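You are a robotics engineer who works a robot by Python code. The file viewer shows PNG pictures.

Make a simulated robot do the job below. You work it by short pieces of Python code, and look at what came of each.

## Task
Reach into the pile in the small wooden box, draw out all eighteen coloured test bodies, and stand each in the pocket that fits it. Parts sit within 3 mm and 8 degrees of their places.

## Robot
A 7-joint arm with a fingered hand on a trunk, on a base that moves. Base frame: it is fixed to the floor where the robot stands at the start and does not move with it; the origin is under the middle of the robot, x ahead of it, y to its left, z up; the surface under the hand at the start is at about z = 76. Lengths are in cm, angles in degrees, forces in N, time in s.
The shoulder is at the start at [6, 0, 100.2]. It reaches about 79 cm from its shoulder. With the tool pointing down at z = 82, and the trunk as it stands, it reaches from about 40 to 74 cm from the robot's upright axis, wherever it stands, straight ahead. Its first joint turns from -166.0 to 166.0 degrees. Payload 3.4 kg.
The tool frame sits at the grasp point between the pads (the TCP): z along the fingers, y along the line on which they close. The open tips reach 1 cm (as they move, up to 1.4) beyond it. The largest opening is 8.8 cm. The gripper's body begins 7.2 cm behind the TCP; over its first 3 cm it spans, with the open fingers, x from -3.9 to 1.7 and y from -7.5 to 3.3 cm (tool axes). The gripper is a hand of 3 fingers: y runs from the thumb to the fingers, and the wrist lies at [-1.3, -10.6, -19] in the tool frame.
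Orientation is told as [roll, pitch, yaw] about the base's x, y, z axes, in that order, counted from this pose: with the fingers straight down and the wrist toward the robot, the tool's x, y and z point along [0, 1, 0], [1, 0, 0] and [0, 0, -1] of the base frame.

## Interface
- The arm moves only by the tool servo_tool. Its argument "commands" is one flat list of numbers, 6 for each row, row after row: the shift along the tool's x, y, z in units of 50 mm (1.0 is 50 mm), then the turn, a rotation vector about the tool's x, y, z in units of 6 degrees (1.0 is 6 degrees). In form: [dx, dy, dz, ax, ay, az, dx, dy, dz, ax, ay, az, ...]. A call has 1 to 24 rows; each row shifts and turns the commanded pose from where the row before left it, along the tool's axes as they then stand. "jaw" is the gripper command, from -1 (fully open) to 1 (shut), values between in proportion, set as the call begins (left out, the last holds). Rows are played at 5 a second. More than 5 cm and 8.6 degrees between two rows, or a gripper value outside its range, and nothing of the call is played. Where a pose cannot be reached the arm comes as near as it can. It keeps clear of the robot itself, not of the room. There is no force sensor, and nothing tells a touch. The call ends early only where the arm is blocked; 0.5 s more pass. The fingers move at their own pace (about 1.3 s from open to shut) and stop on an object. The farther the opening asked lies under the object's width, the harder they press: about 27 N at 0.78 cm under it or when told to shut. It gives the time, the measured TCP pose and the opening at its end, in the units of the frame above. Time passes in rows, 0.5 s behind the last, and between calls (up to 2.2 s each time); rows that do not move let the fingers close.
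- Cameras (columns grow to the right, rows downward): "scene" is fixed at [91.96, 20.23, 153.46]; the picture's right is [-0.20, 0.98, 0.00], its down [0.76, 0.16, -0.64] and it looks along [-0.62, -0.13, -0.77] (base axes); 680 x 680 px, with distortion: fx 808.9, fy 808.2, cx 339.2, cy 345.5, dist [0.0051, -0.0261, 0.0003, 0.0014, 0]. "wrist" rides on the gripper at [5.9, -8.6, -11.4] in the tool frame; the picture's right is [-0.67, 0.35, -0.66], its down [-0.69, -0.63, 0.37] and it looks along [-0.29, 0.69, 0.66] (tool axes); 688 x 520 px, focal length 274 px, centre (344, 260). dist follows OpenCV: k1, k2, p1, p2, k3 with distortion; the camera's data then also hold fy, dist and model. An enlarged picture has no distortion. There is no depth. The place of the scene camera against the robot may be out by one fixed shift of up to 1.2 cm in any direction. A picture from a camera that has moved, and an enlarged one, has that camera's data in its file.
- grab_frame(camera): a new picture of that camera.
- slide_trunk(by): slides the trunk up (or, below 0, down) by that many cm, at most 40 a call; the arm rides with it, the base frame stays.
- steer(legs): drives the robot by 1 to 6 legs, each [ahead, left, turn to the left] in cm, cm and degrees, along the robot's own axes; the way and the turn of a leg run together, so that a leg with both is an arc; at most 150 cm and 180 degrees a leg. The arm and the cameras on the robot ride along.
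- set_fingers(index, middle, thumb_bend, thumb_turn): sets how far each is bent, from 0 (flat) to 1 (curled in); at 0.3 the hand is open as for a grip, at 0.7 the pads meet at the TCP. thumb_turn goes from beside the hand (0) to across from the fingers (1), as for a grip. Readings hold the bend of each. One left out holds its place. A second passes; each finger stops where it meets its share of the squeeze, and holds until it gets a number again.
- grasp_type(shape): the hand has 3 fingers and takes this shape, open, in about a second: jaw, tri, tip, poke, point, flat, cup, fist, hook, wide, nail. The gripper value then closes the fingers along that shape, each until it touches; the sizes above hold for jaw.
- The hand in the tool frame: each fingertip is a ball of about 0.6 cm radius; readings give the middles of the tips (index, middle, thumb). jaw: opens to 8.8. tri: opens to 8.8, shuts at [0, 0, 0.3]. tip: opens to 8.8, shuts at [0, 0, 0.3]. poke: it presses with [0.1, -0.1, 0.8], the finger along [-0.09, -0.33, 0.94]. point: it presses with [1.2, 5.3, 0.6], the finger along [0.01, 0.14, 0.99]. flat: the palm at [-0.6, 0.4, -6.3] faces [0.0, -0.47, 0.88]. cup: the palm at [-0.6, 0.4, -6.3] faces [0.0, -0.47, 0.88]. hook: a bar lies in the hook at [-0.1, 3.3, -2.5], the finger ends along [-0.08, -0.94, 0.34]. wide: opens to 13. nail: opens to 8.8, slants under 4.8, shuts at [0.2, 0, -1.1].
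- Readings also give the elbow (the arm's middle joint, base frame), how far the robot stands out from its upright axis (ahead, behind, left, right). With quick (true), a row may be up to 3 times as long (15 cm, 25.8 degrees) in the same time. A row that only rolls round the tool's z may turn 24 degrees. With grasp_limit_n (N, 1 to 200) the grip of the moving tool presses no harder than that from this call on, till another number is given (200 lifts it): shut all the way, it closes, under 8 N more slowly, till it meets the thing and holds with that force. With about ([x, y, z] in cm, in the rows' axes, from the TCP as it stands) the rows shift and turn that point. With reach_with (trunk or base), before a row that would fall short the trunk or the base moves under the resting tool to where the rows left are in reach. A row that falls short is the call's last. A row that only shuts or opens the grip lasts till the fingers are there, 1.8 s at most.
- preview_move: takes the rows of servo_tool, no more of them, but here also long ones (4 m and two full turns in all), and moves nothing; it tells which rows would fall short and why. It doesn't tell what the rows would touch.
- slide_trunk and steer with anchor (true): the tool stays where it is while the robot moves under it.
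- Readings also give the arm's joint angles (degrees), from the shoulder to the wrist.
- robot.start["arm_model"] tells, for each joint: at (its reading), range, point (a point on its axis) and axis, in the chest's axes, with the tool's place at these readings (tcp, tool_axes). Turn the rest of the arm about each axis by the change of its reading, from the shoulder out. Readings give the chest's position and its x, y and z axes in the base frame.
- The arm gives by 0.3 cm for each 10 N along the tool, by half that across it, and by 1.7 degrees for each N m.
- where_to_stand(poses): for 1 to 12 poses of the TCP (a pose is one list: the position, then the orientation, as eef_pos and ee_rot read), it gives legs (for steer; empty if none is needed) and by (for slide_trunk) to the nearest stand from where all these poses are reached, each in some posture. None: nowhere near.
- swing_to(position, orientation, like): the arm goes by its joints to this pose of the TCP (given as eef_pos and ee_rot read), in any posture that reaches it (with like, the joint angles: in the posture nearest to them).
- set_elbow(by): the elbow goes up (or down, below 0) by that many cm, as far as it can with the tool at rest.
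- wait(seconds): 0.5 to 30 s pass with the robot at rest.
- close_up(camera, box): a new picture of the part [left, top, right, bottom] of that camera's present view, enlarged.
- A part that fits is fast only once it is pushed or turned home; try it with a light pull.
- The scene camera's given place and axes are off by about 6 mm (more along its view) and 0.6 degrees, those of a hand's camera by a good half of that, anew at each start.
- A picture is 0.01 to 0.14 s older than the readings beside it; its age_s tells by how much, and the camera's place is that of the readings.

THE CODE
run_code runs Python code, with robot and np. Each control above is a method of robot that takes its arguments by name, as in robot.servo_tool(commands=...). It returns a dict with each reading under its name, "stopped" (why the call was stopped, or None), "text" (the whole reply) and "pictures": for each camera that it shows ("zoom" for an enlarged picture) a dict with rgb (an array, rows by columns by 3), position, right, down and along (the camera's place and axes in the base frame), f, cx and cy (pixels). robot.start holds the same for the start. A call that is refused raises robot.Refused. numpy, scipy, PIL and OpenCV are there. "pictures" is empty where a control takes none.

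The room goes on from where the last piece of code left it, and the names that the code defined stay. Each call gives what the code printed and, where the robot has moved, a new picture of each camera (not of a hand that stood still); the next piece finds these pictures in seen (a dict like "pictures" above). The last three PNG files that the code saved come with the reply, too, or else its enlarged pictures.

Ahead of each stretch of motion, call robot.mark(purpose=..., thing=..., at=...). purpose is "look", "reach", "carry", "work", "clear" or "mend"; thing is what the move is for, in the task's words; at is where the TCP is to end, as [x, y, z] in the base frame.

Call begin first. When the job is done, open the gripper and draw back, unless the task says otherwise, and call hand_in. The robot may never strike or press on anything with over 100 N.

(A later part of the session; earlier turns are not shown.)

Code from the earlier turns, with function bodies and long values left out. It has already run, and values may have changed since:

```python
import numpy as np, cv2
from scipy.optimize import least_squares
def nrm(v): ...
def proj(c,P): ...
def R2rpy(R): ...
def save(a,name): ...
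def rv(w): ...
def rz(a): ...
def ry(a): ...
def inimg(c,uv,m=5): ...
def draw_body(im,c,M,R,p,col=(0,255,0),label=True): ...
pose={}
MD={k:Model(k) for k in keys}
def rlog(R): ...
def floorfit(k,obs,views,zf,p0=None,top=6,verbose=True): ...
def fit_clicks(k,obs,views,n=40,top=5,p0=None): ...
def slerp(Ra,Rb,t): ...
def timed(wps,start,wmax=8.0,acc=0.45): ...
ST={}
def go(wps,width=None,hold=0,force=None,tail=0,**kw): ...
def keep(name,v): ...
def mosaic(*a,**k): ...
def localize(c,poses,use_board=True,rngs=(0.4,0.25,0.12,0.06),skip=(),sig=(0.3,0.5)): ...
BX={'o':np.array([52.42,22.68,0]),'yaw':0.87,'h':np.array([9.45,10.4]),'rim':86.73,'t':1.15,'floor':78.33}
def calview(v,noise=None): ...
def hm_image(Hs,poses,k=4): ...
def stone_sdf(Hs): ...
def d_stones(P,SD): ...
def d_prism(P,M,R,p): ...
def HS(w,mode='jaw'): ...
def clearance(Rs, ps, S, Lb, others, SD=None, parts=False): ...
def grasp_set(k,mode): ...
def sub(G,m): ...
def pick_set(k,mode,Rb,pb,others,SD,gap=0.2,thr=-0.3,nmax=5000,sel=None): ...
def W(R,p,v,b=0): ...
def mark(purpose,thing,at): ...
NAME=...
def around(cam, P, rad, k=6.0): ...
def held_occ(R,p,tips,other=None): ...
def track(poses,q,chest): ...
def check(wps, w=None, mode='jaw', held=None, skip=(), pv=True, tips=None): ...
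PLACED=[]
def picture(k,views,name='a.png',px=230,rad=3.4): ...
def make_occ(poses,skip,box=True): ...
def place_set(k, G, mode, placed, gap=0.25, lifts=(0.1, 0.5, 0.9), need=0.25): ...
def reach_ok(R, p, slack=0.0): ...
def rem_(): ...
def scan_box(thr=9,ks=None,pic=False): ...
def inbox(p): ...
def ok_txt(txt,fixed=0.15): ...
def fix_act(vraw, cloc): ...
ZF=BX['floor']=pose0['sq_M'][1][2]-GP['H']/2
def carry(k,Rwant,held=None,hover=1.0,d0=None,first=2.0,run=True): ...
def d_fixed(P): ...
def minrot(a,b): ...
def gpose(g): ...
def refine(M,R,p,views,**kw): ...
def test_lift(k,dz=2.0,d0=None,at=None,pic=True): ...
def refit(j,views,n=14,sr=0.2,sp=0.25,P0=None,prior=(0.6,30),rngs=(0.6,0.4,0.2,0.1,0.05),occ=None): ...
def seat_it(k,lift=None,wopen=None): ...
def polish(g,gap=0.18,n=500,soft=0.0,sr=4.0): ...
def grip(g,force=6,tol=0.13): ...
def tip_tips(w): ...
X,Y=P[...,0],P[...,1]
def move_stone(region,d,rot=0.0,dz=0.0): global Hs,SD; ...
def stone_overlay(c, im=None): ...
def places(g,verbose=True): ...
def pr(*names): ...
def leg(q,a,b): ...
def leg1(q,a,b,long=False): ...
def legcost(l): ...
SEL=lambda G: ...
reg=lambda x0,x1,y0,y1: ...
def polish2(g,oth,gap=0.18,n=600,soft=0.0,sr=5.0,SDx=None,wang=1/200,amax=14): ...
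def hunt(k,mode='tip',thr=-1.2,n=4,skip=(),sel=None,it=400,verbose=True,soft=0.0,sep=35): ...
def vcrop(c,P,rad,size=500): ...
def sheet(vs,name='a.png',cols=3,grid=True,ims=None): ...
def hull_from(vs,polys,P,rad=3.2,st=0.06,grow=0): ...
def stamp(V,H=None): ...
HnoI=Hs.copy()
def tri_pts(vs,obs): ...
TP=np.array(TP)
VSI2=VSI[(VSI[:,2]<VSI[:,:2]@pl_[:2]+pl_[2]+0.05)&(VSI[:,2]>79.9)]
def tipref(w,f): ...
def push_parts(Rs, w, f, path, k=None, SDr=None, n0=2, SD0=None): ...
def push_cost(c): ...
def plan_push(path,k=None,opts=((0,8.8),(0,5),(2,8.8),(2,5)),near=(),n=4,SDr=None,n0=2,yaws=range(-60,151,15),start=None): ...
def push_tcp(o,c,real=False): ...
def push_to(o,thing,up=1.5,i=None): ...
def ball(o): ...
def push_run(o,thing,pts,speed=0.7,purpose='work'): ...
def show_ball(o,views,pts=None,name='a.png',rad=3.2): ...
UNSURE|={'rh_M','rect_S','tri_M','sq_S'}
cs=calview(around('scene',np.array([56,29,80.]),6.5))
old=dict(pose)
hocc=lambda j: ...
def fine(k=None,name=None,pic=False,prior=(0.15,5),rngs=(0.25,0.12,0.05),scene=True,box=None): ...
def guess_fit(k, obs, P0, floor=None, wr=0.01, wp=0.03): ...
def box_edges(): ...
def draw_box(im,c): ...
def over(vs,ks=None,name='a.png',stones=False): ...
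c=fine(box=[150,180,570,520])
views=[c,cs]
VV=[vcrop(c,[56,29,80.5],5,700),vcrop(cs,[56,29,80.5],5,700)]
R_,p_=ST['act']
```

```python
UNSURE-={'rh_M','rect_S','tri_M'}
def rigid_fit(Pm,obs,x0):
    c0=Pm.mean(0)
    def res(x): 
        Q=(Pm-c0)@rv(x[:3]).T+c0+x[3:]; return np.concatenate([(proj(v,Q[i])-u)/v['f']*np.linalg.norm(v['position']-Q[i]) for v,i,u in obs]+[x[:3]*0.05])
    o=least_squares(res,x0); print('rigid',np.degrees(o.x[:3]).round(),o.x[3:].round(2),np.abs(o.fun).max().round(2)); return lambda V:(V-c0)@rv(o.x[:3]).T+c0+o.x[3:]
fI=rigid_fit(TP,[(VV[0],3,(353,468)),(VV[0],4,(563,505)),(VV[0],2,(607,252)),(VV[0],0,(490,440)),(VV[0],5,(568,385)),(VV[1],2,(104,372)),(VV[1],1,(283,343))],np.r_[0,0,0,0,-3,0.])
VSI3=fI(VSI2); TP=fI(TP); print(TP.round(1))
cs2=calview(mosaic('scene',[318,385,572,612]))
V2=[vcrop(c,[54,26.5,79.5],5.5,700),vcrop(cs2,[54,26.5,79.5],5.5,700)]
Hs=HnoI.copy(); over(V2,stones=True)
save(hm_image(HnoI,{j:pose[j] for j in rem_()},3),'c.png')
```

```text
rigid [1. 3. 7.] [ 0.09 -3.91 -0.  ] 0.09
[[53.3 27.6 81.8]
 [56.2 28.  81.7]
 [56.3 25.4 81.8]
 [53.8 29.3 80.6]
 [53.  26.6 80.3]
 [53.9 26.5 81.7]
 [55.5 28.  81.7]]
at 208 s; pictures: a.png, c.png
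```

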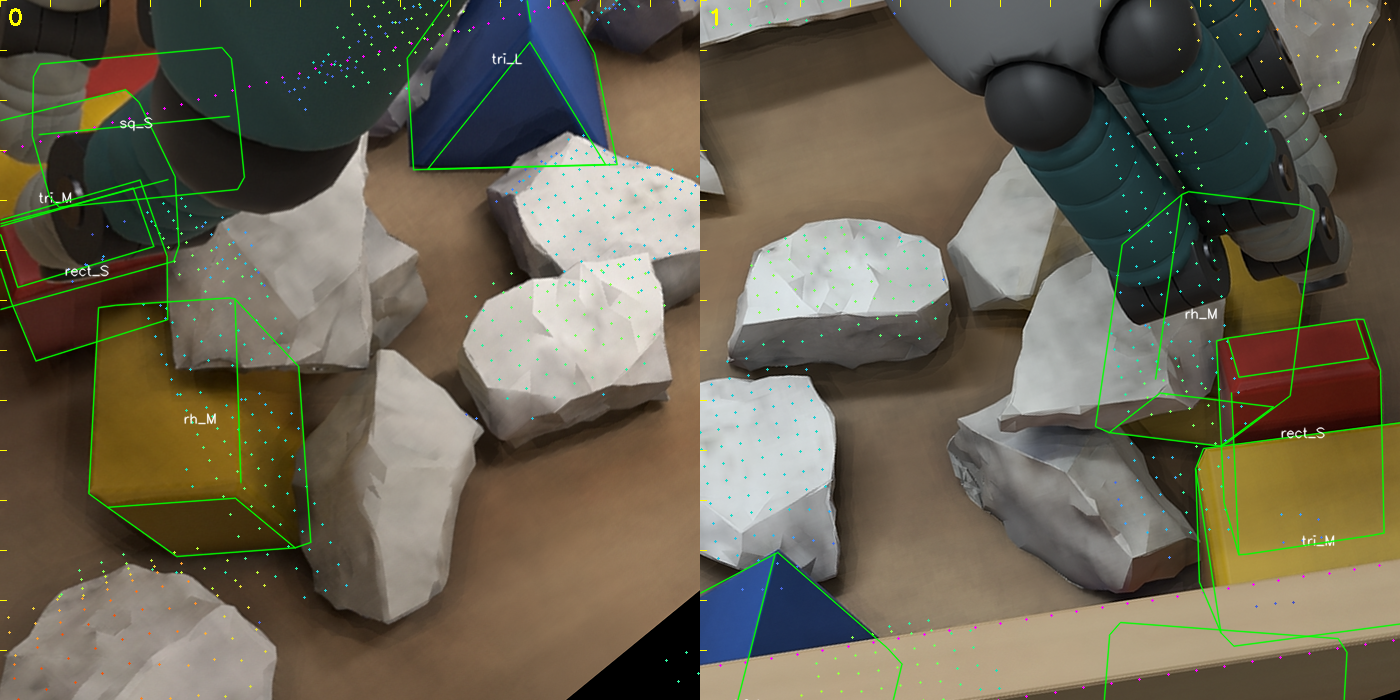

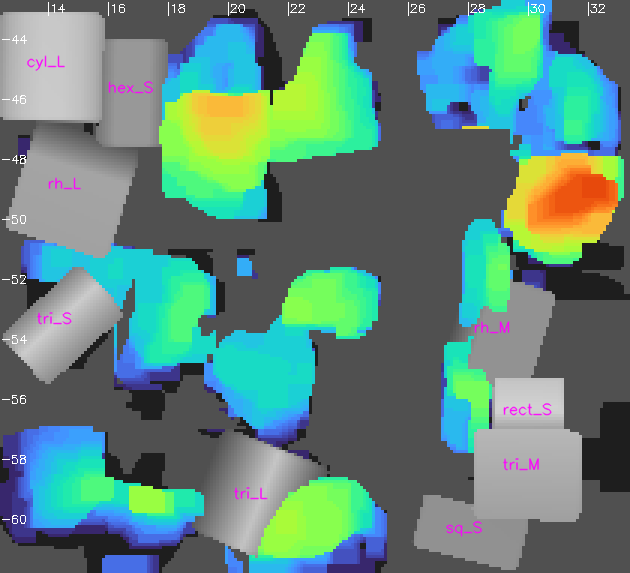

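```python
Hs=HnoI.copy()
rG=reg(49.8,54.05,27.3,29.6)&((X>51.5)|(Y<29.2)); rH=reg(54.05,58.2,26.8,29.4)
move_stone(rH,(0.15,-1.5),rot=40); move_stone(rG,(-0.4,-2.1),rot=-10)
Hs=np.where(reg(51.7,62,29.3,34),ZF,Hs).astype(np.float32); HnoI=Hs.copy(); Hs=np.maximum(Hs,stamp(VSI3)); SD=stone_sdf(Hs)
over(V2,stones=True); save(hm_image(Hs,{j:pose[j] for j in rem_()},3),'c.png')
k='rect_S'; hs=hunt(k,thr=-0.5,n=5,sep=20,it=500)
```

```text
rect_S pc -3.06 [0.38 0.25 0.88] al 4 mg 0.29 beta 5 [ 14. -25.  -2.] [55.9 30.8 81.6]
rect_S pc -2.97 [0.31 0.25 0.72] al 5 mg 0.23 beta 25 [ 23. -23.  -2.] [55.9 30.7 81.7]
rect_S pc -2.45 [1.79 0.21 0.62] al 12 mg 0.21 beta -25 [-28.  24. 176.] [55.8 30.8 81.6]
at 208 s; pictures: a.png, c.png
```

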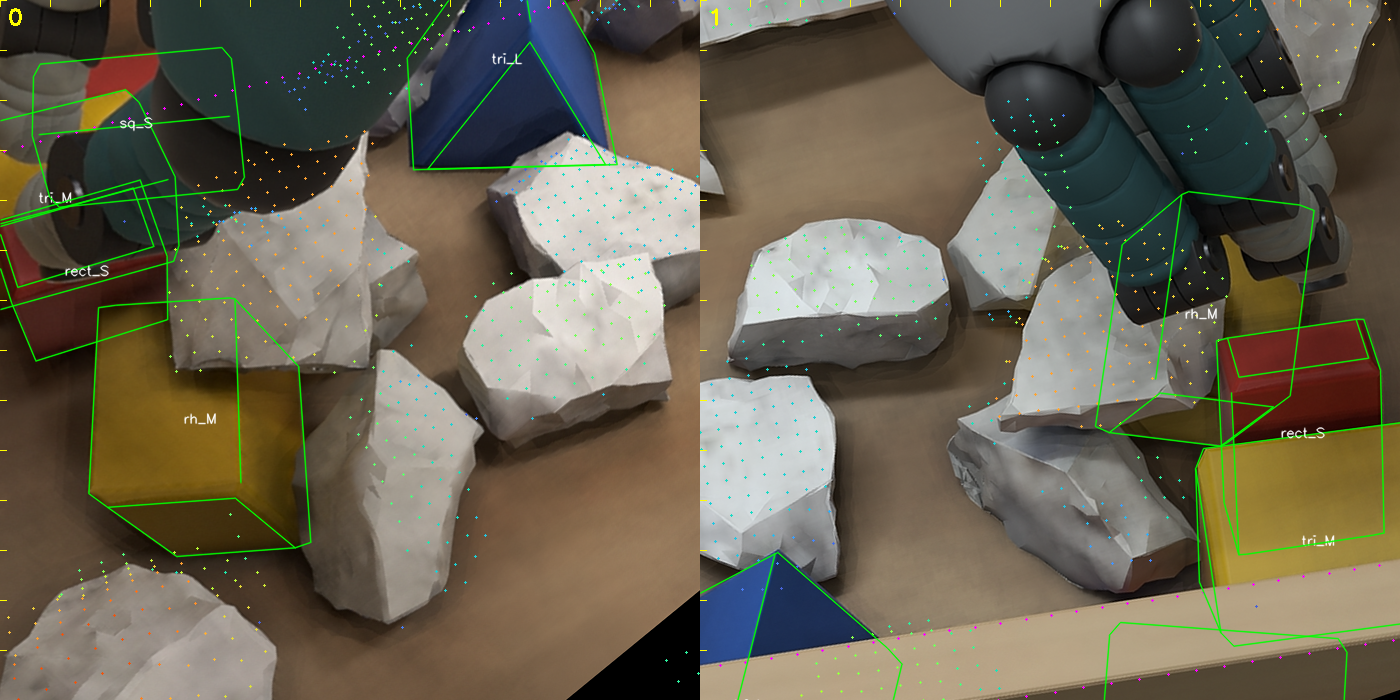

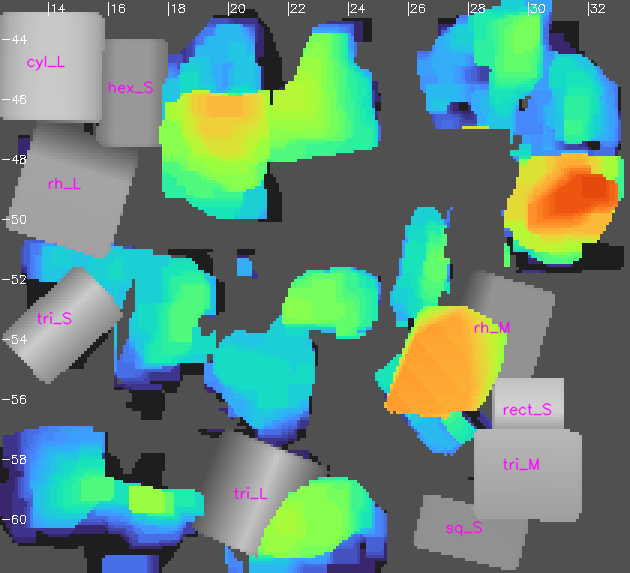

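```python
ht=hunt('tri_M',thr=-1.2,n=5,sep=25,it=500)
g=hs[0]; oth={j:pose[j] for j in rem_() if j!=k}
g=polish(g,gap=0.18,n=900,soft=0.15); pl=places(g)
```

```text
tri_M none
polished: room [0.42 0.15 0.78] al 4 mg 0.38 w 1.23 open 1.70 ecc -0.06 turned 1 [ 13. -25.  -2.]
   place [12. -2. -2.] lift 0.1 turn 23 ik 0.01 [-40.  44.  -1. 101.  50. -34. -16.] [  51.   28.   12.  115. -112.  -29.   85.]
   place [ 12.  -2. 178.] lift 0.1 turn 180 ik 0.01 [-40.  44.  -1. 101.  50. -34. -16.] [ 16.  59.  -1.  60. 162. -98.  -7.]
at 208 s; pictures: none, as the robot has not moved
```

```python
g=pl[0]; R,p=gpose(g); tgt=p+g['d1']*1.6
wps=[W(slerp(ST['act'][0],R,0.7),tgt+g['d1']*0.8,2.0,0.6),W(R,tgt,1.2)]
assert ok_txt(check(wps,w=g['wo'],mode='tip'),0.1); mark('reach',NAME[k],p); go(wps,width=g['wo'])
fine(k,pic=True)
```

```text
rows 5 hand: fixed 1.43@90% bodies 0.88@90% stones 1.69@90% | ik 0.01 arm 4.0 q [-34, 40, 6, 103, 52, -37, -22] | every row is in reach
5 rows t 209.1  at [55.22 30.97 83.26] [13.5, -24.9, -2.1] w 1.52 | act-cmd [ 0.01  0.11 -0.11] [0.16 0.09 0.21] q [-33, 41, 7, 102, 51, -37, -22] chest 100.41
cam {'n': 191, 'inl': 0.85, 'rot': array([ 0.11,  0.17, -0.01]), 'sh': array([-0.01, -0.1 , -0.13])}
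rect_S moved [-0.02  0.03 -0.  ] [ 0.8  0.8 -1.1] {'inl': [0.19, 0.16], 'med': 0.0028}
at 209 s; pictures: scene, wrist, a.png
```

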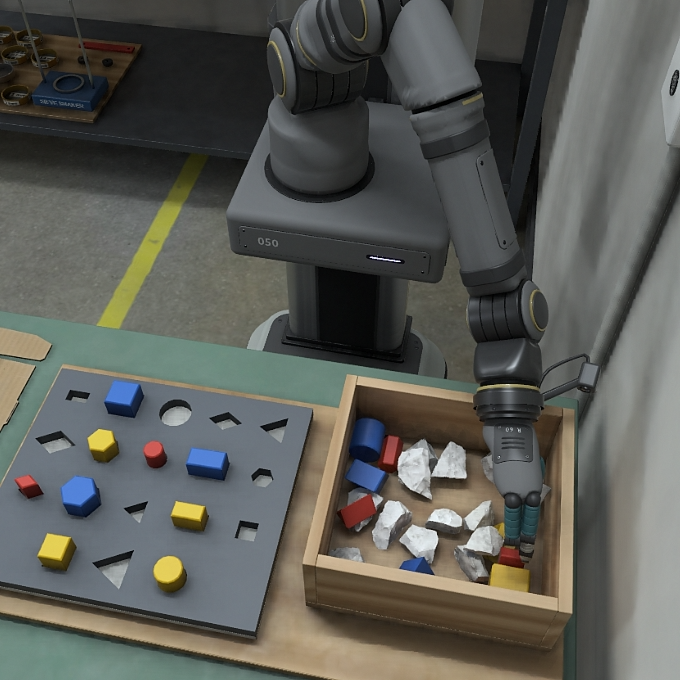

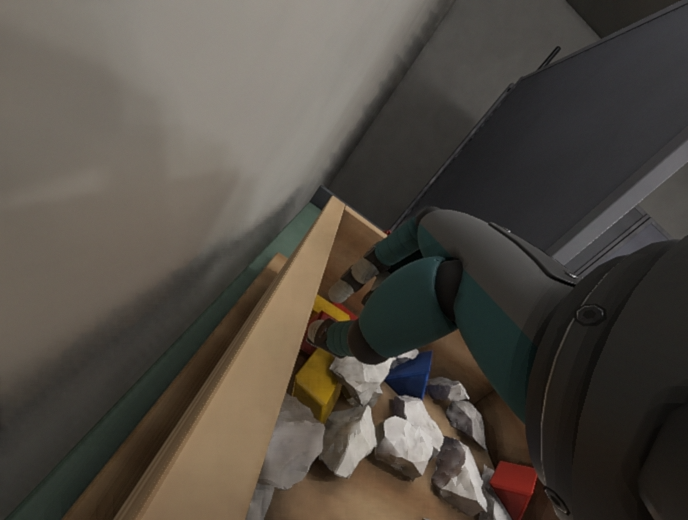

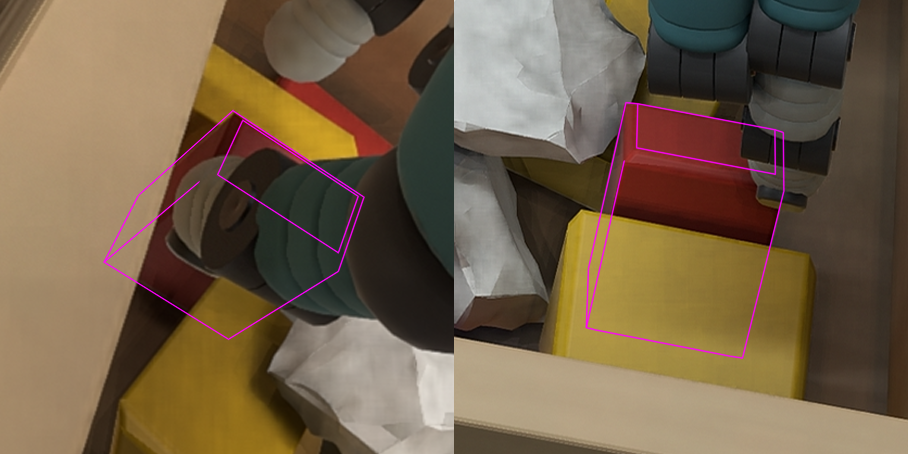

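```python
grip(g,force=7)
held=test_lift(k,2.5,d0=pose[k][0][:,2]*np.sign(pose[k][0][2,2]))
```

```text
room [0.53 0.15 0.85]
3 rows t 210.1  at [55.93 30.88 81.61] [13.8, -24.6, -3.5] w 1.52 | act-cmd [ 0.04  0.16 -0.19] [0.03 0.1  0.07] q [-33, 44, 7, 100, 51, -37, -21] chest 100.41
cam {'n': 123, 'inl': 0.74, 'rot': array([ 0.15,  0.07, -0.04]), 'sh': array([-0.07, -0.15, -0.06])}
rect_S moved [0.01 0.14 0.  ] [-0.2 -0.3 -0.5] {'inl': [0.1, 0.04], 'med': 0.003}
reached (tool axes) [-0.15 -0.03 -0.04]
1 rows t 210.6  at [55.86 30.93 81.5 ] [13.9, -24.4, -4.0] w 1.52 | act-cmd [-0.06  0.05 -0.32] [ 0.09  0.27 -0.07] q [-34, 44, 7, 100, 52, -38, -21] chest 100.41
then [ 0.02 -0.05  0.06]
1 rows t 211.9  at [55.88 30.83 81.65] [13.8, -24.7, -4.1] w 0.83 | act-cmd [-0.04 -0.04 -0.17] [ 0.07  0.17 -0.13] q [-34, 44, 7, 100, 52, -38, -21] chest 100.41
planned 1.23 [[0.05, 1.0, 0.37], [-0.69, -0.34, -4.56], [0.0, -1.17, 0.17]]
cam {'n': 111, 'inl': 0.82, 'rot': array([-0.12,  0.05,  0.17]), 'sh': array([ 0.04,  0.03, -0.14])}
rect_S moved [0.03 0.03 0.05] [ 0.8  1.2 -0.1] {'inl': [0.04, 0.05], 'med': 0.0009}
3 rows t 213.3  at [54.86 31.   83.74] [13.7, -24.7, -4.0] w 0.75 | act-cmd [-0.1   0.11 -0.39] [ 0.14  0.16 -0.06] q [-34, 40, 7, 103, 55, -37, -24] chest 100.41
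[[0.05, 1.0, 0.37], [-0.64, -0.16, -4.64], [-0.02, -1.23, 0.14]]
cam {'n': 173, 'inl': 0.87, 'rot': array([-0.14, -0.03,  0.14]), 'sh': array([ 0.03, -0.08, -0.03])}
rect_S moved [-0.   -0.23 -0.13] [1.  3.3 2.8] {'inl': [0.33, 0.53], 'med': 0.0053}
slip [-0.16 -0.07  0.05] [ 3.8  2.  -1.1]
at 213 s; pictures: scene, wrist, a.png
```

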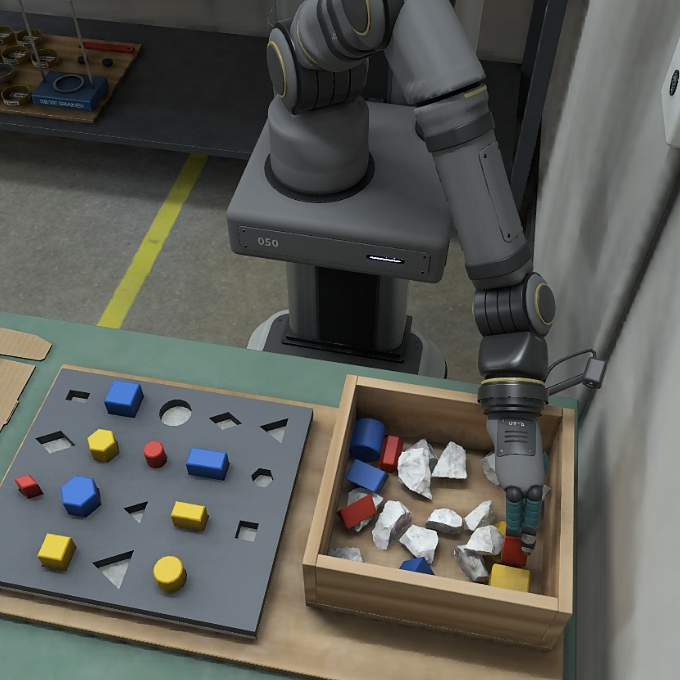

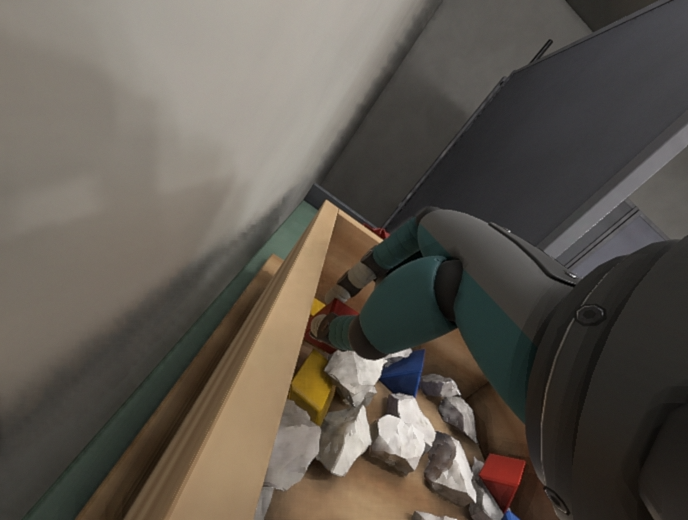

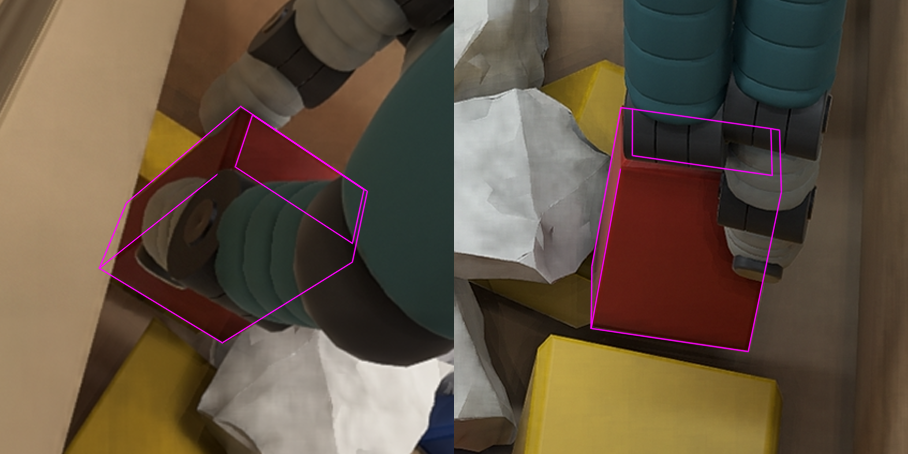

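```python
wps=carry(k,g['Rp'],held,first=0,run=False)
ps=timed(wps,ST['cmd']); Q,worst,ac=track(ps,ST['q'],ST['chest']); print(Q[::2].round().astype(int))
held=carry(k,g['Rp'],held,first=0)
```

```text
path height 92.5 room 0.76
rows 16 hand: fixed 0.76@6% bodies 2.09@0% stones 2.27@0% | body (after 4 cm): [1.15 2.58 9.  ] | ik 0.02 arm 4.1 q [36, 21, -4, 120, -97, -33, 75] | every row is in reach
[[ -35   36    7  103   59  -35  -28]
 [ -33   24    5  107   72  -29  -42]
 [ -25   13    3  121   56  -20  -31]
 [ -10    6    4  130   24  -13   -6]
 [  14    2   11  134  -42  -12   49]
 [  25    3    5  132  -83  -21   78]
 [  32   10   -2  125 -100  -30   85]
 [  36   19   -4  120  -99  -33   78]]
path height 92.5 room 0.76
rows 16 hand: fixed 0.76@6% bodies 2.09@0% stones 2.27@0% | body (after 4 cm): [1.15 2.58 9.  ] | ik 0.02 arm 4.1 q [36, 21, -4, 120, -97, -33, 75] | every row is in reach
16 rows t 217.5  at [ 45.56 -18.45  83.89] [10.0, -6.6, -3.7] w 0.69 | act-cmd [ 0.03  0.05 -0.1 ] [-0.12  0.24 -0.12] q [37, 22, -2, 120, -96, -32, 75] chest 100.34
[[0.13, 0.81, 0.4], [-0.64, -0.16, -4.64], [-0.06, -1.1, 0.27]]
cam {'n': 691, 'inl': 0.77, 'rot': array([ 0.03,  0.17, -0.14]), 'sh': array([-0.06, -0.01,  0.  ])} body {'inl': [0.48, 0.57], 'med': 0.0063}
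off seat [array([0.1 , 0.05, 2.63]), array([ 2.67, -2.23, -2.24])]
at 218 s; pictures: scene, wrist, a.png
```

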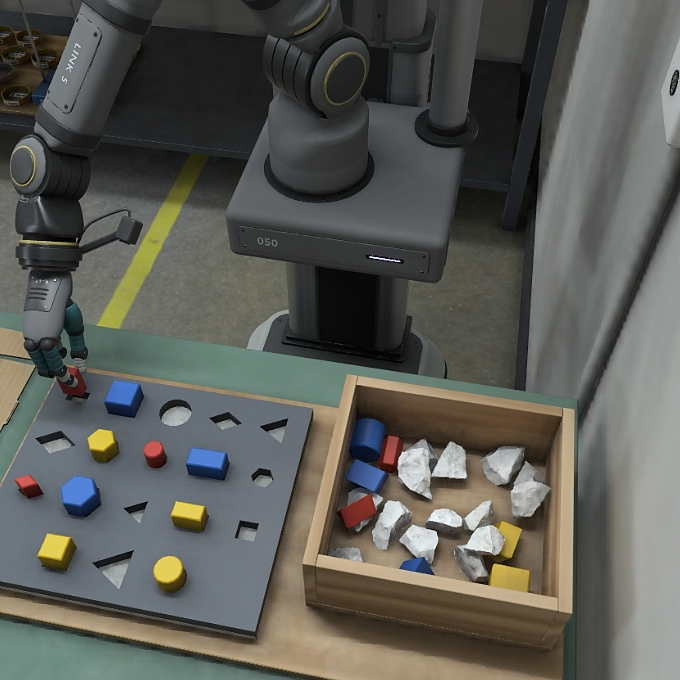

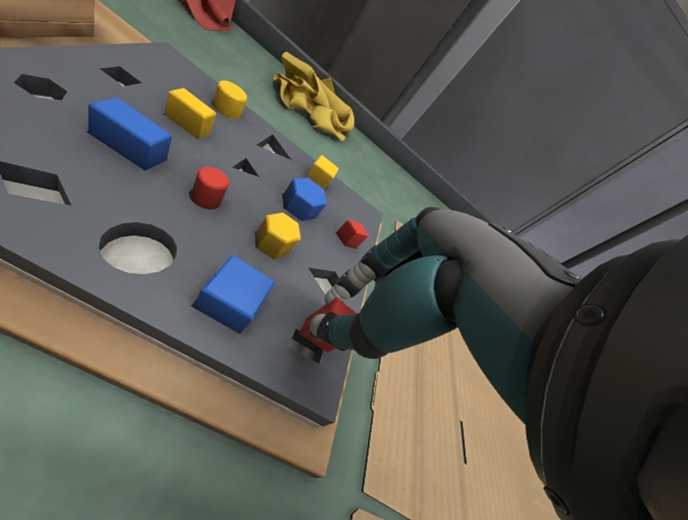

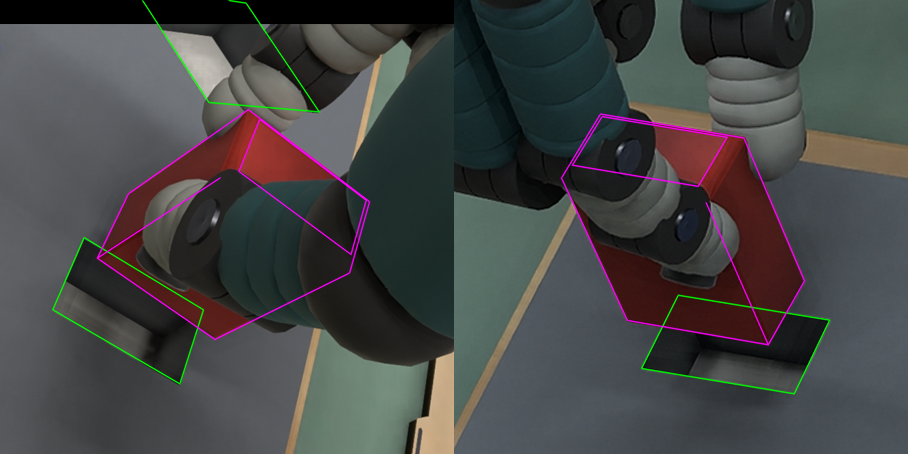

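```python
seat_it(k)
c=scan_box(pic=True)
```

```text
lift 0.1 room 0.94
error before [0.1  0.05 2.63] [ 2.7 -2.2 -2.2]
5 rows t 219.0  at [ 45.47 -18.42  81.33] [7.4, -4.8, -1.2] w 0.69 | act-cmd [ 0.01  0.06 -0.09] [ 0.15 -0.04 -0.13] q [39, 26, 0, 119, -95, -29, 69] chest 100.37
cam {'n': 677, 'inl': 0.82, 'rot': array([ 0.03,  0.2 , -0.05]), 'sh': array([ 0.03,  0.05, -0.07])} body {'inl': [0.2, 0.27], 'med': 0.0049}
left [0.05 0.05 0.06] [0.3 1.1 0.6]
IN 10
moved: [('tri_L', 0.03), ('tri_M', 0.03), ('rh_M', 0.06), ('sq_S', 'hidden?')]
at 219 s; pictures: scene, wrist, b.png
```

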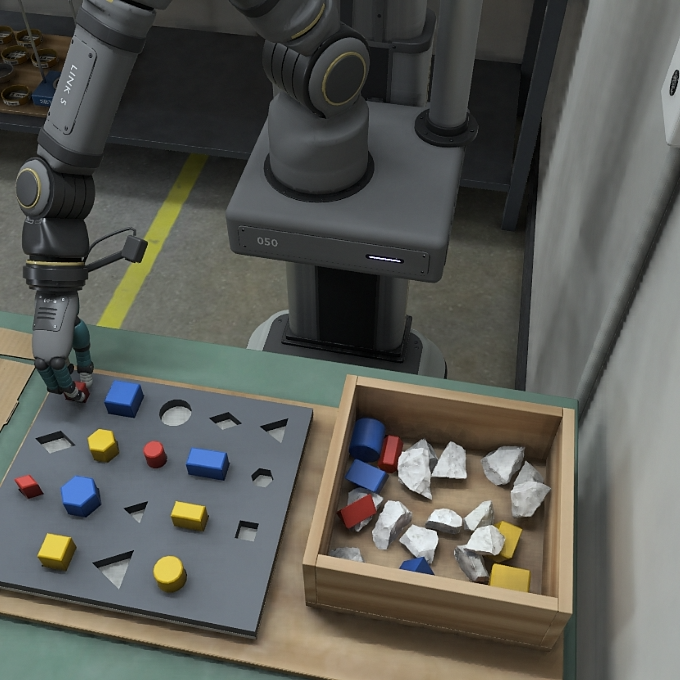

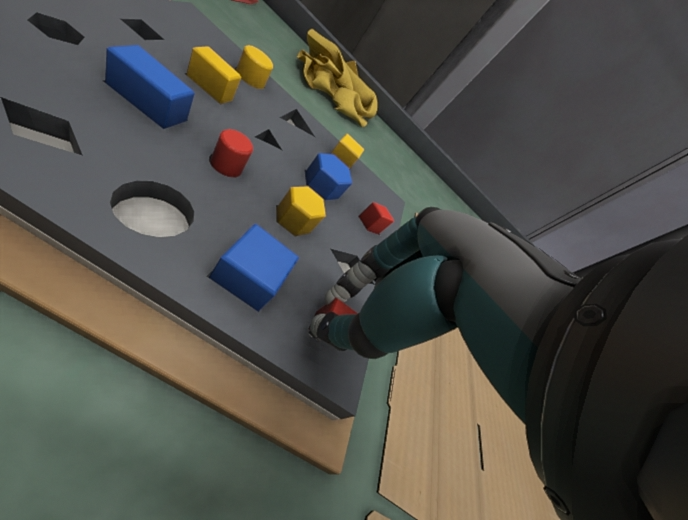

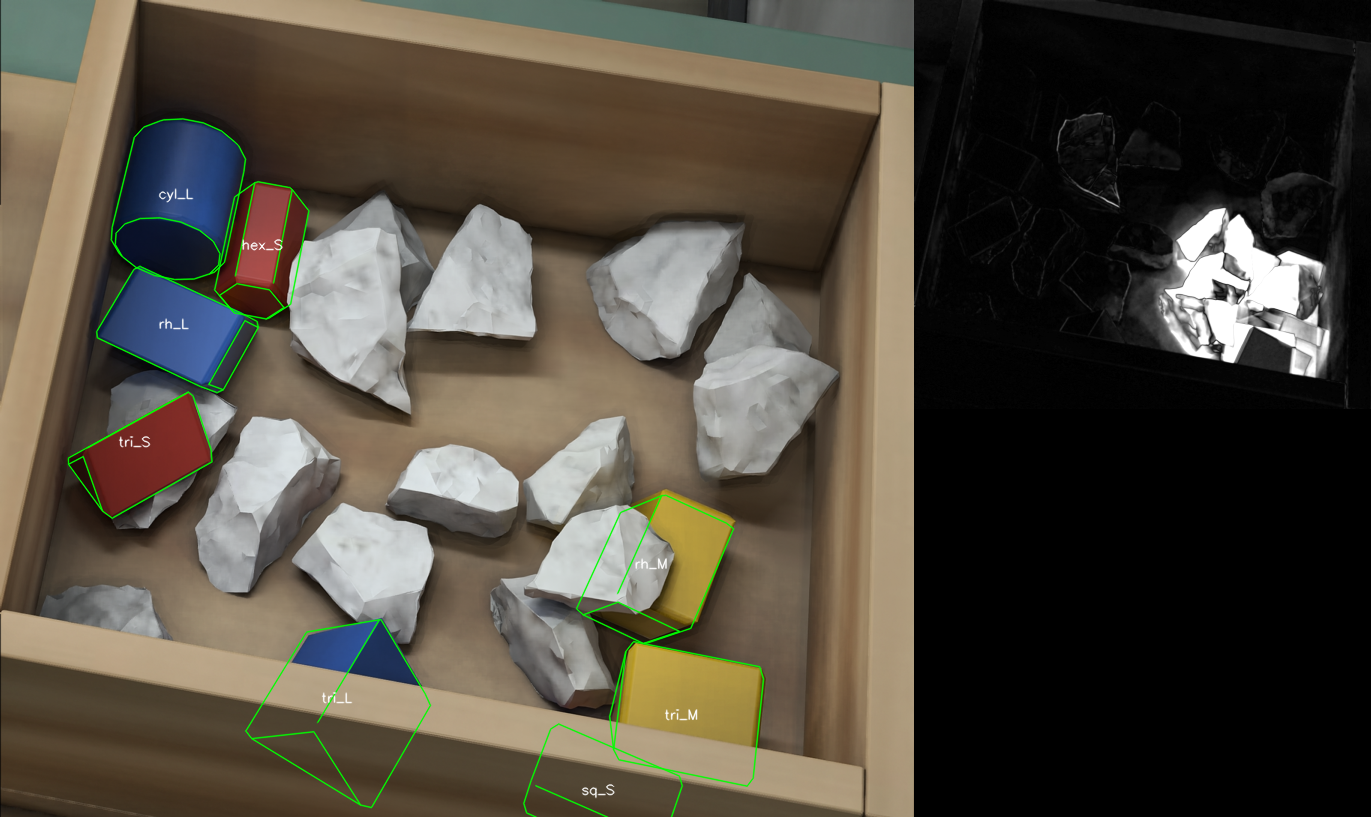

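```python
pr('gcost','sub','lift_block','out_dir')
open('/workdir/runs/start0/lib53.py','w').write('''
def tri_grip(M,i,ef,tau,psi,Z,dz=0.0):
    # one tip on the side edge i, the other on the face across; tau: slant of the line across the face, dz: slant along the body
    Pv=np.r_[M.P[i],0]; c0=nrm(Pv); r=np.linalg.norm(Pv); c=nrm(rz(tau)@c0+[0,0,np.tan(np.radians(dz))]); E=Pv+[0,0,Z]; F=E-c*(1.5*r/(c@c0))
    be=E+0.6*c; bf=F-0.6*c0; y=nrm(be-bf)*(1 if ef==0 else -1); L=np.linalg.norm(be-bf); a=nrm(np.array([0,0,1.])-y*y[2]); l=np.cross(a,y); ps=np.radians(psi)
    z=-np.cos(ps)*a+np.sin(ps)*l; Rt=np.stack([np.cross(y,z),y,z],1); w=L-1.2; t=tip_tips(w); Rt=Rt@minrot(nrm(t[0]-t[2]),np.array([0,1.,0])); ot=be-Rt@t[ef]
    up=1 if z[2]<0 else -1; side=r*np.sqrt(3); lat=np.linalg.norm((F-(-0.5*Pv))[:2])
    return dict(Rt=Rt,ot=ot,w=w,al=np.degrees(np.arccos(c@c0)),mg=M.H/2-0.15-max(abs(Z),abs(F[2])),beta=np.degrees(np.arctan2(Rt[2,0]*up,-Rt[2,2]*up)),h=M.H/2-Z*up,up=up,off=abs(tau)/30,ml=side/2-lat,cv=0.0,ef=ef,ei=i,tau=tau,psi=psi,Z=Z,dz=dz)
_grasp_set0=globals().get('_grasp_set0',grasp_set); TRI=[False]; _TG={}
def grasp_set(k,mode):
    if not (TRI[0] and MD[k].shape=='tri' and mode=='tip'): return _grasp_set0(k,mode)
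    if k not in _TG:
        L=[tri_grip(MD[k],i,ef,tau,psi,Z) for i in range(3) for ef in (0,2) for tau in (-12,-8,-4,0,4,8,12) for psi in np.arange(-177.5,180,5.0) for Z in (-1.2,-0.9,-0.6,-0.3,0,0.3,0.6,0.9,1.2)]
        _TG[k]={n:np.array([g[n] for g in L]) for n in L[0]}
    return _TG[k]
def tri_do(fn):
    TRI[0]=True
    try: return fn()
    finally: TRI[0]=False
''')
exec(open('/workdir/runs/start0/lib53.py').read())
j='rh_M'; refit(j,[ST['boxview']],n=4,sr=0.02,sp=0.05,prior=(0.15,4),rngs=(0.15,0.08,0.05),floor=ZF)
j='tri_M'; refit(j,[ST['boxview']],n=4,sr=0.02,sp=0.03,prior=(0.05,2),rngs=(0.1,0.05),floor=ZF)
for j in ('tri_M','tri_S'):
    oth={i:pose[i] for i in rem_() if i!=j}
    G=tri_do(lambda:pick_set(j,'tip',*pose[j],oth,SD,gap=0.18,thr=-0.8)); print(j,len(G['w']))
    if len(G['w']):
        G=sub(G,reach_ok(G['R'],G['p']))
        for i in np.argsort(-G['cl'])[:8]: print('  cl %.2f beta %.0f tau %.0f ef %d h %.1f'%(G['cl'][i],G['beta'][i],G['tau'][i],G['ef'][i],G['h'][i]),R2rpy(G['R'][i]).round(),G['p'][i].round(1),clearance(G['R'][i][None],G['p'][i][None],*HS(G['wo'][i],'tip'),oth,SD,parts=True)[0].round(2))
# can such grips be set into the pockets?
for j in ('tri_S','tri_M','tri_L'):
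    G=tri_do(lambda:grasp_set(j,'tip')); G=sub(G,(G['ei']==0)&(G['tau']==0)&(G['up']>0)&(np.abs(G['h']-0.9)<0.1))
    R_,p_,lift=place_set(j,G,'tip',{i:pose[i] for i in PLACED})
    for ef in (0,2): print(j,'edge finger',ef,{int(b):float(l) for b,l,e in zip(G['beta'],lift.min(1),G['ef']) if e==ef and l<2 and abs(b)>25})
```

```text
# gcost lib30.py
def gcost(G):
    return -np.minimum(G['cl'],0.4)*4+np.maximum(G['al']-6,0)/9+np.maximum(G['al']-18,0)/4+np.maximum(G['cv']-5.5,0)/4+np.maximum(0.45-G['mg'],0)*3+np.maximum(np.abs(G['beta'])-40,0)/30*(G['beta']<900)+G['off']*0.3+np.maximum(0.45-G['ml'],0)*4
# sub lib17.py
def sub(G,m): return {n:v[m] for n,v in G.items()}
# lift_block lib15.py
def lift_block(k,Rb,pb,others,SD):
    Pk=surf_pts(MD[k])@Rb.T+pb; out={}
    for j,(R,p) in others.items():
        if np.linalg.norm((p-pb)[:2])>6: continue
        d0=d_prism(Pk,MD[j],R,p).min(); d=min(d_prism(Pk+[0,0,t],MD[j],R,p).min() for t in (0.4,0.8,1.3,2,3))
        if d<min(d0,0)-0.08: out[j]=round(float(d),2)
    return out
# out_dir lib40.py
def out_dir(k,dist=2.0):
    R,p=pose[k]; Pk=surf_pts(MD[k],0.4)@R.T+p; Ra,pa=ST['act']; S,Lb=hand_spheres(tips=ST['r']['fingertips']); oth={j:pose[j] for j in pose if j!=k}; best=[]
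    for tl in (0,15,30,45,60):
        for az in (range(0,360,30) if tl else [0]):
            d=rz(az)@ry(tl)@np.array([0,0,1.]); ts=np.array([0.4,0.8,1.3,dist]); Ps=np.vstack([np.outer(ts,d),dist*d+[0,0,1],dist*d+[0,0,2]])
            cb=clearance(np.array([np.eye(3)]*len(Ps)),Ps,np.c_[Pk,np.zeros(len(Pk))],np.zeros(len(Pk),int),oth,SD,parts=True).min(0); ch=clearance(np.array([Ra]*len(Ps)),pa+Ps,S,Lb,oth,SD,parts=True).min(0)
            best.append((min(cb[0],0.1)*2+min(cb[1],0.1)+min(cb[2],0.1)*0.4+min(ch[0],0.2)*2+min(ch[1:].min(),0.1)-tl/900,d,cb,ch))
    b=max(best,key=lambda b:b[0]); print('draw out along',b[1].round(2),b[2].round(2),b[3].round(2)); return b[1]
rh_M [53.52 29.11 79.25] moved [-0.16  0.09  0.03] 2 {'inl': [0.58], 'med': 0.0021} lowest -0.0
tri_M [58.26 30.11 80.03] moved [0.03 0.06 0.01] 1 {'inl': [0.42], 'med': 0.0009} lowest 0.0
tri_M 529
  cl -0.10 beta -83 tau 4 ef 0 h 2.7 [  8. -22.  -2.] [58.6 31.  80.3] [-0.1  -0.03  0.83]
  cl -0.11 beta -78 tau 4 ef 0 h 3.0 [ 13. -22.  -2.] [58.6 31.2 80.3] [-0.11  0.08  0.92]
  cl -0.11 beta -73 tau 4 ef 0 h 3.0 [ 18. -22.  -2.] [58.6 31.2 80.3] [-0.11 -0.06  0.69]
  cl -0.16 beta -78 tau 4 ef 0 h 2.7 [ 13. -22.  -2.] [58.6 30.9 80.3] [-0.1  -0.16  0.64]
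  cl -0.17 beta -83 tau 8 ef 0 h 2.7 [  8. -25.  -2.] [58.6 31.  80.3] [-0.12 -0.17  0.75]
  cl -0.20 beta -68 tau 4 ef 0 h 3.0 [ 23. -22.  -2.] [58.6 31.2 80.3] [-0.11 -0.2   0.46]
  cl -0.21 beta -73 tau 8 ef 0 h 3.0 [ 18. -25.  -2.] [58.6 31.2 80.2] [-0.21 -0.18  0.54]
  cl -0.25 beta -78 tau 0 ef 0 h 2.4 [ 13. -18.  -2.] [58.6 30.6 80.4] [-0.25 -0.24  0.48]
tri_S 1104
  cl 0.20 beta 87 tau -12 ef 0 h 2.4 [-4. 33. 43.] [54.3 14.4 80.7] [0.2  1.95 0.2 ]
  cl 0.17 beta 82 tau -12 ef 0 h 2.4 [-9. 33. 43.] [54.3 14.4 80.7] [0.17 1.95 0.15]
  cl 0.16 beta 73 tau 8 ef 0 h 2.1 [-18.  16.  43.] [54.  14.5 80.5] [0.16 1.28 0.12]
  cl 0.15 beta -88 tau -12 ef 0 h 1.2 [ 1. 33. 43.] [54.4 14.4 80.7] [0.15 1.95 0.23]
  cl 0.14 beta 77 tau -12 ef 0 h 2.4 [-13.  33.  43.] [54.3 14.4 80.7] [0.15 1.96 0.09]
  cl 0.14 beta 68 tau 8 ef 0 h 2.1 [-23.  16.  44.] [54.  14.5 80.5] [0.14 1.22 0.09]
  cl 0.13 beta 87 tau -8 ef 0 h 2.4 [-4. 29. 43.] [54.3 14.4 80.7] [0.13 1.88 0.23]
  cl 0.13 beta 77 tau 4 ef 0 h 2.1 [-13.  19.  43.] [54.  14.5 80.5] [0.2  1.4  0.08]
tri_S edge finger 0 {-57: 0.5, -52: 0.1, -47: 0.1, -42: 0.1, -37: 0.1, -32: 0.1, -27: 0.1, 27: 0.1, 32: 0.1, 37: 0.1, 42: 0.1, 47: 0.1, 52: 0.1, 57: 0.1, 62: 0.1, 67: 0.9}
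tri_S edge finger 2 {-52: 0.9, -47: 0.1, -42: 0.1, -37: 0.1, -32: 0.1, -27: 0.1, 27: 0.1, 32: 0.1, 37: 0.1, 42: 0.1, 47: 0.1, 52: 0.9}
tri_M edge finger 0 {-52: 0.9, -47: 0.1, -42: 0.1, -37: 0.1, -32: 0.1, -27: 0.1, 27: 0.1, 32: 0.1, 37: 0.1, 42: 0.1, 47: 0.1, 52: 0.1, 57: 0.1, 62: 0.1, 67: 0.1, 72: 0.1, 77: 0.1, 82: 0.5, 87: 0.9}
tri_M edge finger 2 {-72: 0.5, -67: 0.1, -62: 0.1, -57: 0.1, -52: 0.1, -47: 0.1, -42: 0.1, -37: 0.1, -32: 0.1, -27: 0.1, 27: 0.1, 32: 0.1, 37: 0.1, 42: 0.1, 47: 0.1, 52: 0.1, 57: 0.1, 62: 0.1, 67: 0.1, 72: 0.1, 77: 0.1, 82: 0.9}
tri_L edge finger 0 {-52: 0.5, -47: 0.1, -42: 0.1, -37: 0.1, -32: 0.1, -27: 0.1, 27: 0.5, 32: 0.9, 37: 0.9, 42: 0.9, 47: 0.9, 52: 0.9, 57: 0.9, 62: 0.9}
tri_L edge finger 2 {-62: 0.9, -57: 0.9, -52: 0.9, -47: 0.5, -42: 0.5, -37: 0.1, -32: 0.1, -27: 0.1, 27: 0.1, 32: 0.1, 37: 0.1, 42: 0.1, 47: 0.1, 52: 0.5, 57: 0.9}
at 219 s; pictures: none, as the robot has not moved
```

```python
open('/workdir/runs/start0/lib54.py','w').write('''
def tri_eval(k,x,i,ef,oth,gap=0.15,dirs=True):
    g=tri_grip(MD[k],i,ef,*x); Rb,pb=pose[k]; R=Rb@g['Rt']; p=Rb@g['ot']+pb; y=R[:,1]; d1=nrm(np.array([0,0,1.])-y*y[2]); wo=round((g['w']+2*gap)/0.05)*0.05; S,Lb=HS(wo,'tip')
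    c=clearance(np.array([R]*3),p+np.outer([0,0.6,1.5],d1),S,Lb,oth,SD,parts=True).min(0)
    S2,L2=HS(round(g['w']-0.2,1),'tip'); S2=S2[(L2==3)&(S2[:,2]<-0.55)&(S2[:,2]>-4.5)]; me=(d_prism(S2[:,:3]@g['Rt'].T+g['ot'],MD[k],np.eye(3),np.zeros(3))-S2[:,3]).min()
    return dict(g,k=k,mode='tip',R=R,p=p,d1=d1,wo=wo,parts=c,cl=c.min(),me=me,x=np.array(x,float))
def tri_polish(g,gap=0.15,n=600,soft=0.0,wpsi=1/60,wz=0.3,wal=1/10):
    k=g['k']; oth={j:pose[j] for j in pose if j!=k and np.linalg.norm(pose[j][1]-pose[k][1])<22}; x0=np.array([g['tau'],g['psi'],g['Z'],g['dz']],float); rs=np.random.RandomState(0)
    def cost(e):
        c=e['parts']; return -min(c[0],0.25)*5+max(0.08-c[0],0)*15-min(c[1]+soft,0.25)*4-min(c[2]+soft,0.25)*4+max(e['al']-3,0)*wal+max(e['al']-11,0)/2+max(0.45-e['mg'],0)*4+max(0.05-e['me'],0)*10+abs(e['psi']-x0[1])*wpsi+abs(e['Z']-x0[2])*wz
    best=tri_eval(k,x0,g['ei'],g['ef'],oth,gap); bc=cost(best)
    for _ in range(n):
        e=tri_eval(k,best['x']+rs.randn(4)*[2,3,0.1,2]*rs.choice([0.3,1]),g['ei'],g['ef'],oth,gap)
        if cost(e)<bc: best,bc=e,cost(e)
    print('tri grip: room',best['parts'].round(2),'tau %.0f dz %.0f al %.0f beta %.0f h %.2f me %.2f w %.2f'%tuple(best[a] for a in('tau','dz','al','beta','h','me','w')),R2rpy(best['R']).round(),best['p'].round(2)); best['pc']=bc
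    return {**g,**best}
def tight(g,lim=0.25):
    R,p=gpose(g); S,Lb=HS(g['wo'],g['mode']); Pw=S[:,:3]@R.T+p; ds=d_stones(Pw,SD)-S[:,3]; df=d_fixed(Pw)-S[:,3]; oth=[j for j in pose if j!=g['k']]
    db=np.array([d_prism(Pw,MD[j],*pose[j])-S[:,3] for j in oth])
    for i in np.where((ds<lim)|(db.min(0)<lim)|(df<lim+0.25*(Lb==4)))[0]: print('  ',Lb[i],S[i].round(1),Pw[i].round(2),'st %.2f fix %.2f %s %.2f'%(ds[i],df[i],oth[db[:,i].argmin()],db[:,i].min()))
''')
exec(open('/workdir/runs/start0/lib54.py').read())
k='tri_M'; oth={i:pose[i] for i in rem_() if i!=k}
G=tri_do(lambda:pick_set(k,'tip',*pose[k],oth,SD,gap=0.18,thr=-0.5)); i=np.argmax(G['cl']); g={a:v[i] for a,v in G.items()}; g.update(k=k,mode='tip')
g=tri_polish(g,wpsi=0,wz=0); tight(g)
```

```text
tri grip: room [0.09 0.15 1.03] tau 6 dz 4 al 7 beta 86 h 2.81 me 0.39 w 2.70 [ -6.  21. 175.] [58.63 31.18 80.3 ]
   3 [ 0.3  3.3 -1.8  0.8] [54.95 31.05 80.77] st 1.08 fix 1.60 rh_M 0.15
   3 [ 0.2  3.1 -1.2  0.7] [55.31 31.13 80.33] st 1.26 fix 1.31 rh_M 0.16
   3 [ 0.  -3.1 -2.6  0.9] [60.59 30.74 83.86] st 4.61 fix 0.24 sq_S 2.93
   3 [ 0.  -3.  -2.1  0.8] [60.69 30.79 83.31] st 4.31 fix 0.16 sq_S 2.43
   3 [ 0.  -2.9 -1.5  0.8] [60.79 30.83 82.76] st 3.93 fix 0.09 sq_S 1.95
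   3 [ 0.  -2.7 -1.1  0.8] [60.76 30.88 82.28] st 3.61 fix 0.17 sq_S 1.57
   3 [ 0.  -2.5 -0.7  0.7] [60.73 30.92 81.81] st 3.30 fix 0.25 sq_S 1.21
   3 [0.  2.3 0.7 0.3] [56.7  31.42 78.85] st 2.02 fix 0.24 rh_M 1.74
   4 [-1.   2.  -7.4  1.2] [54.17 31.81 86.58] st 4.58 fix 0.35 rh_M 3.58
   4 [-1.2  0.9 -8.   1.3] [55.02 31.91 87.55] st 4.65 fix 0.39 rh_M 4.55
at 219 s; pictures: none, as the robot has not moved
```

```python
G=sub(G,reach_ok(G['R'],G['p'])); i=np.argmax(G['cl']); g={a:v[i] for a,v in G.items()}; g.update(k=k,mode='tip')
g=tri_polish(g,wpsi=0,wz=0,n=1200); tight(g)
l=leg(ST['q'],ST['act'],(g['R'],g['p'])); print(l)
```

```text
tri grip: room [0.02 0.07 0.9 ] tau 8 dz 6 al 10 beta -77 h 2.71 me 0.35 w 2.71 [ 16. -25.  -8.] [58.63 31.07 80.25]
   3 [ 0.4  3.4 -2.3  0.8] [60.71 30.49 83.8 ] st 4.64 fix 0.20 sq_S 2.91
   3 [ 0.3  3.3 -1.8  0.8] [60.79 30.56 83.23] st 4.29 fix 0.14 sq_S 2.39
   3 [ 0.2  3.1 -1.2  0.7] [60.87 30.64 82.66] st 3.90 fix 0.08 sq_S 1.88
   3 [ 0.2  2.9 -0.7  0.7] [60.95 30.72 82.09] st 3.55 fix 0.02 sq_S 1.39
   3 [ 0.1  2.6 -0.3  0.7] [60.85 30.78 81.69] st 3.25 fix 0.16 sq_S 1.08
   3 [ 0.  -3.  -2.1  0.8] [55.01 31.   80.81] st 0.96 fix 1.57 rh_M 0.07
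   3 [ 0.  -2.9 -1.5  0.8] [55.34 31.1  80.37] st 1.17 fix 1.28 rh_M 0.07
   3 [ 0.  -2.4  0.6  0.3] [56.68 31.5  78.74] st 2.07 fix 0.13 rh_M 1.83
   4 [ -1.3  -8.5 -16.2   3.7] [43.89 27.42 90.49] st 3.42 fix 0.29 rh_M 8.20
   4 [ -1.3 -10.6 -19.    5. ] [40.78 27.08 92.05] st 3.69 fix 0.39 hex_S 9.15
   4 [  6.3  -9.4 -12.2   1.8] [45.   35.69 88.49] st 4.39 fix 0.40 rh_M 9.43
   4 [  6.5  -9.9 -12.7   1.8] [44.28 35.86 88.78] st 4.99 fix 0.39 rh_M 10.14
(array([-67.27,  59.33, -38.66,  91.31,  54.61, -16.87,  10.22]), np.float64(0.019034804005656738), np.float64(0.5811793539502714), np.float64(17.23011108491758), np.float64(200.12673616269188), np.float64(22.250041242642734), np.float64(-33.90942104927846))
at 219 s; pictures: none, as the robot has not moved
```

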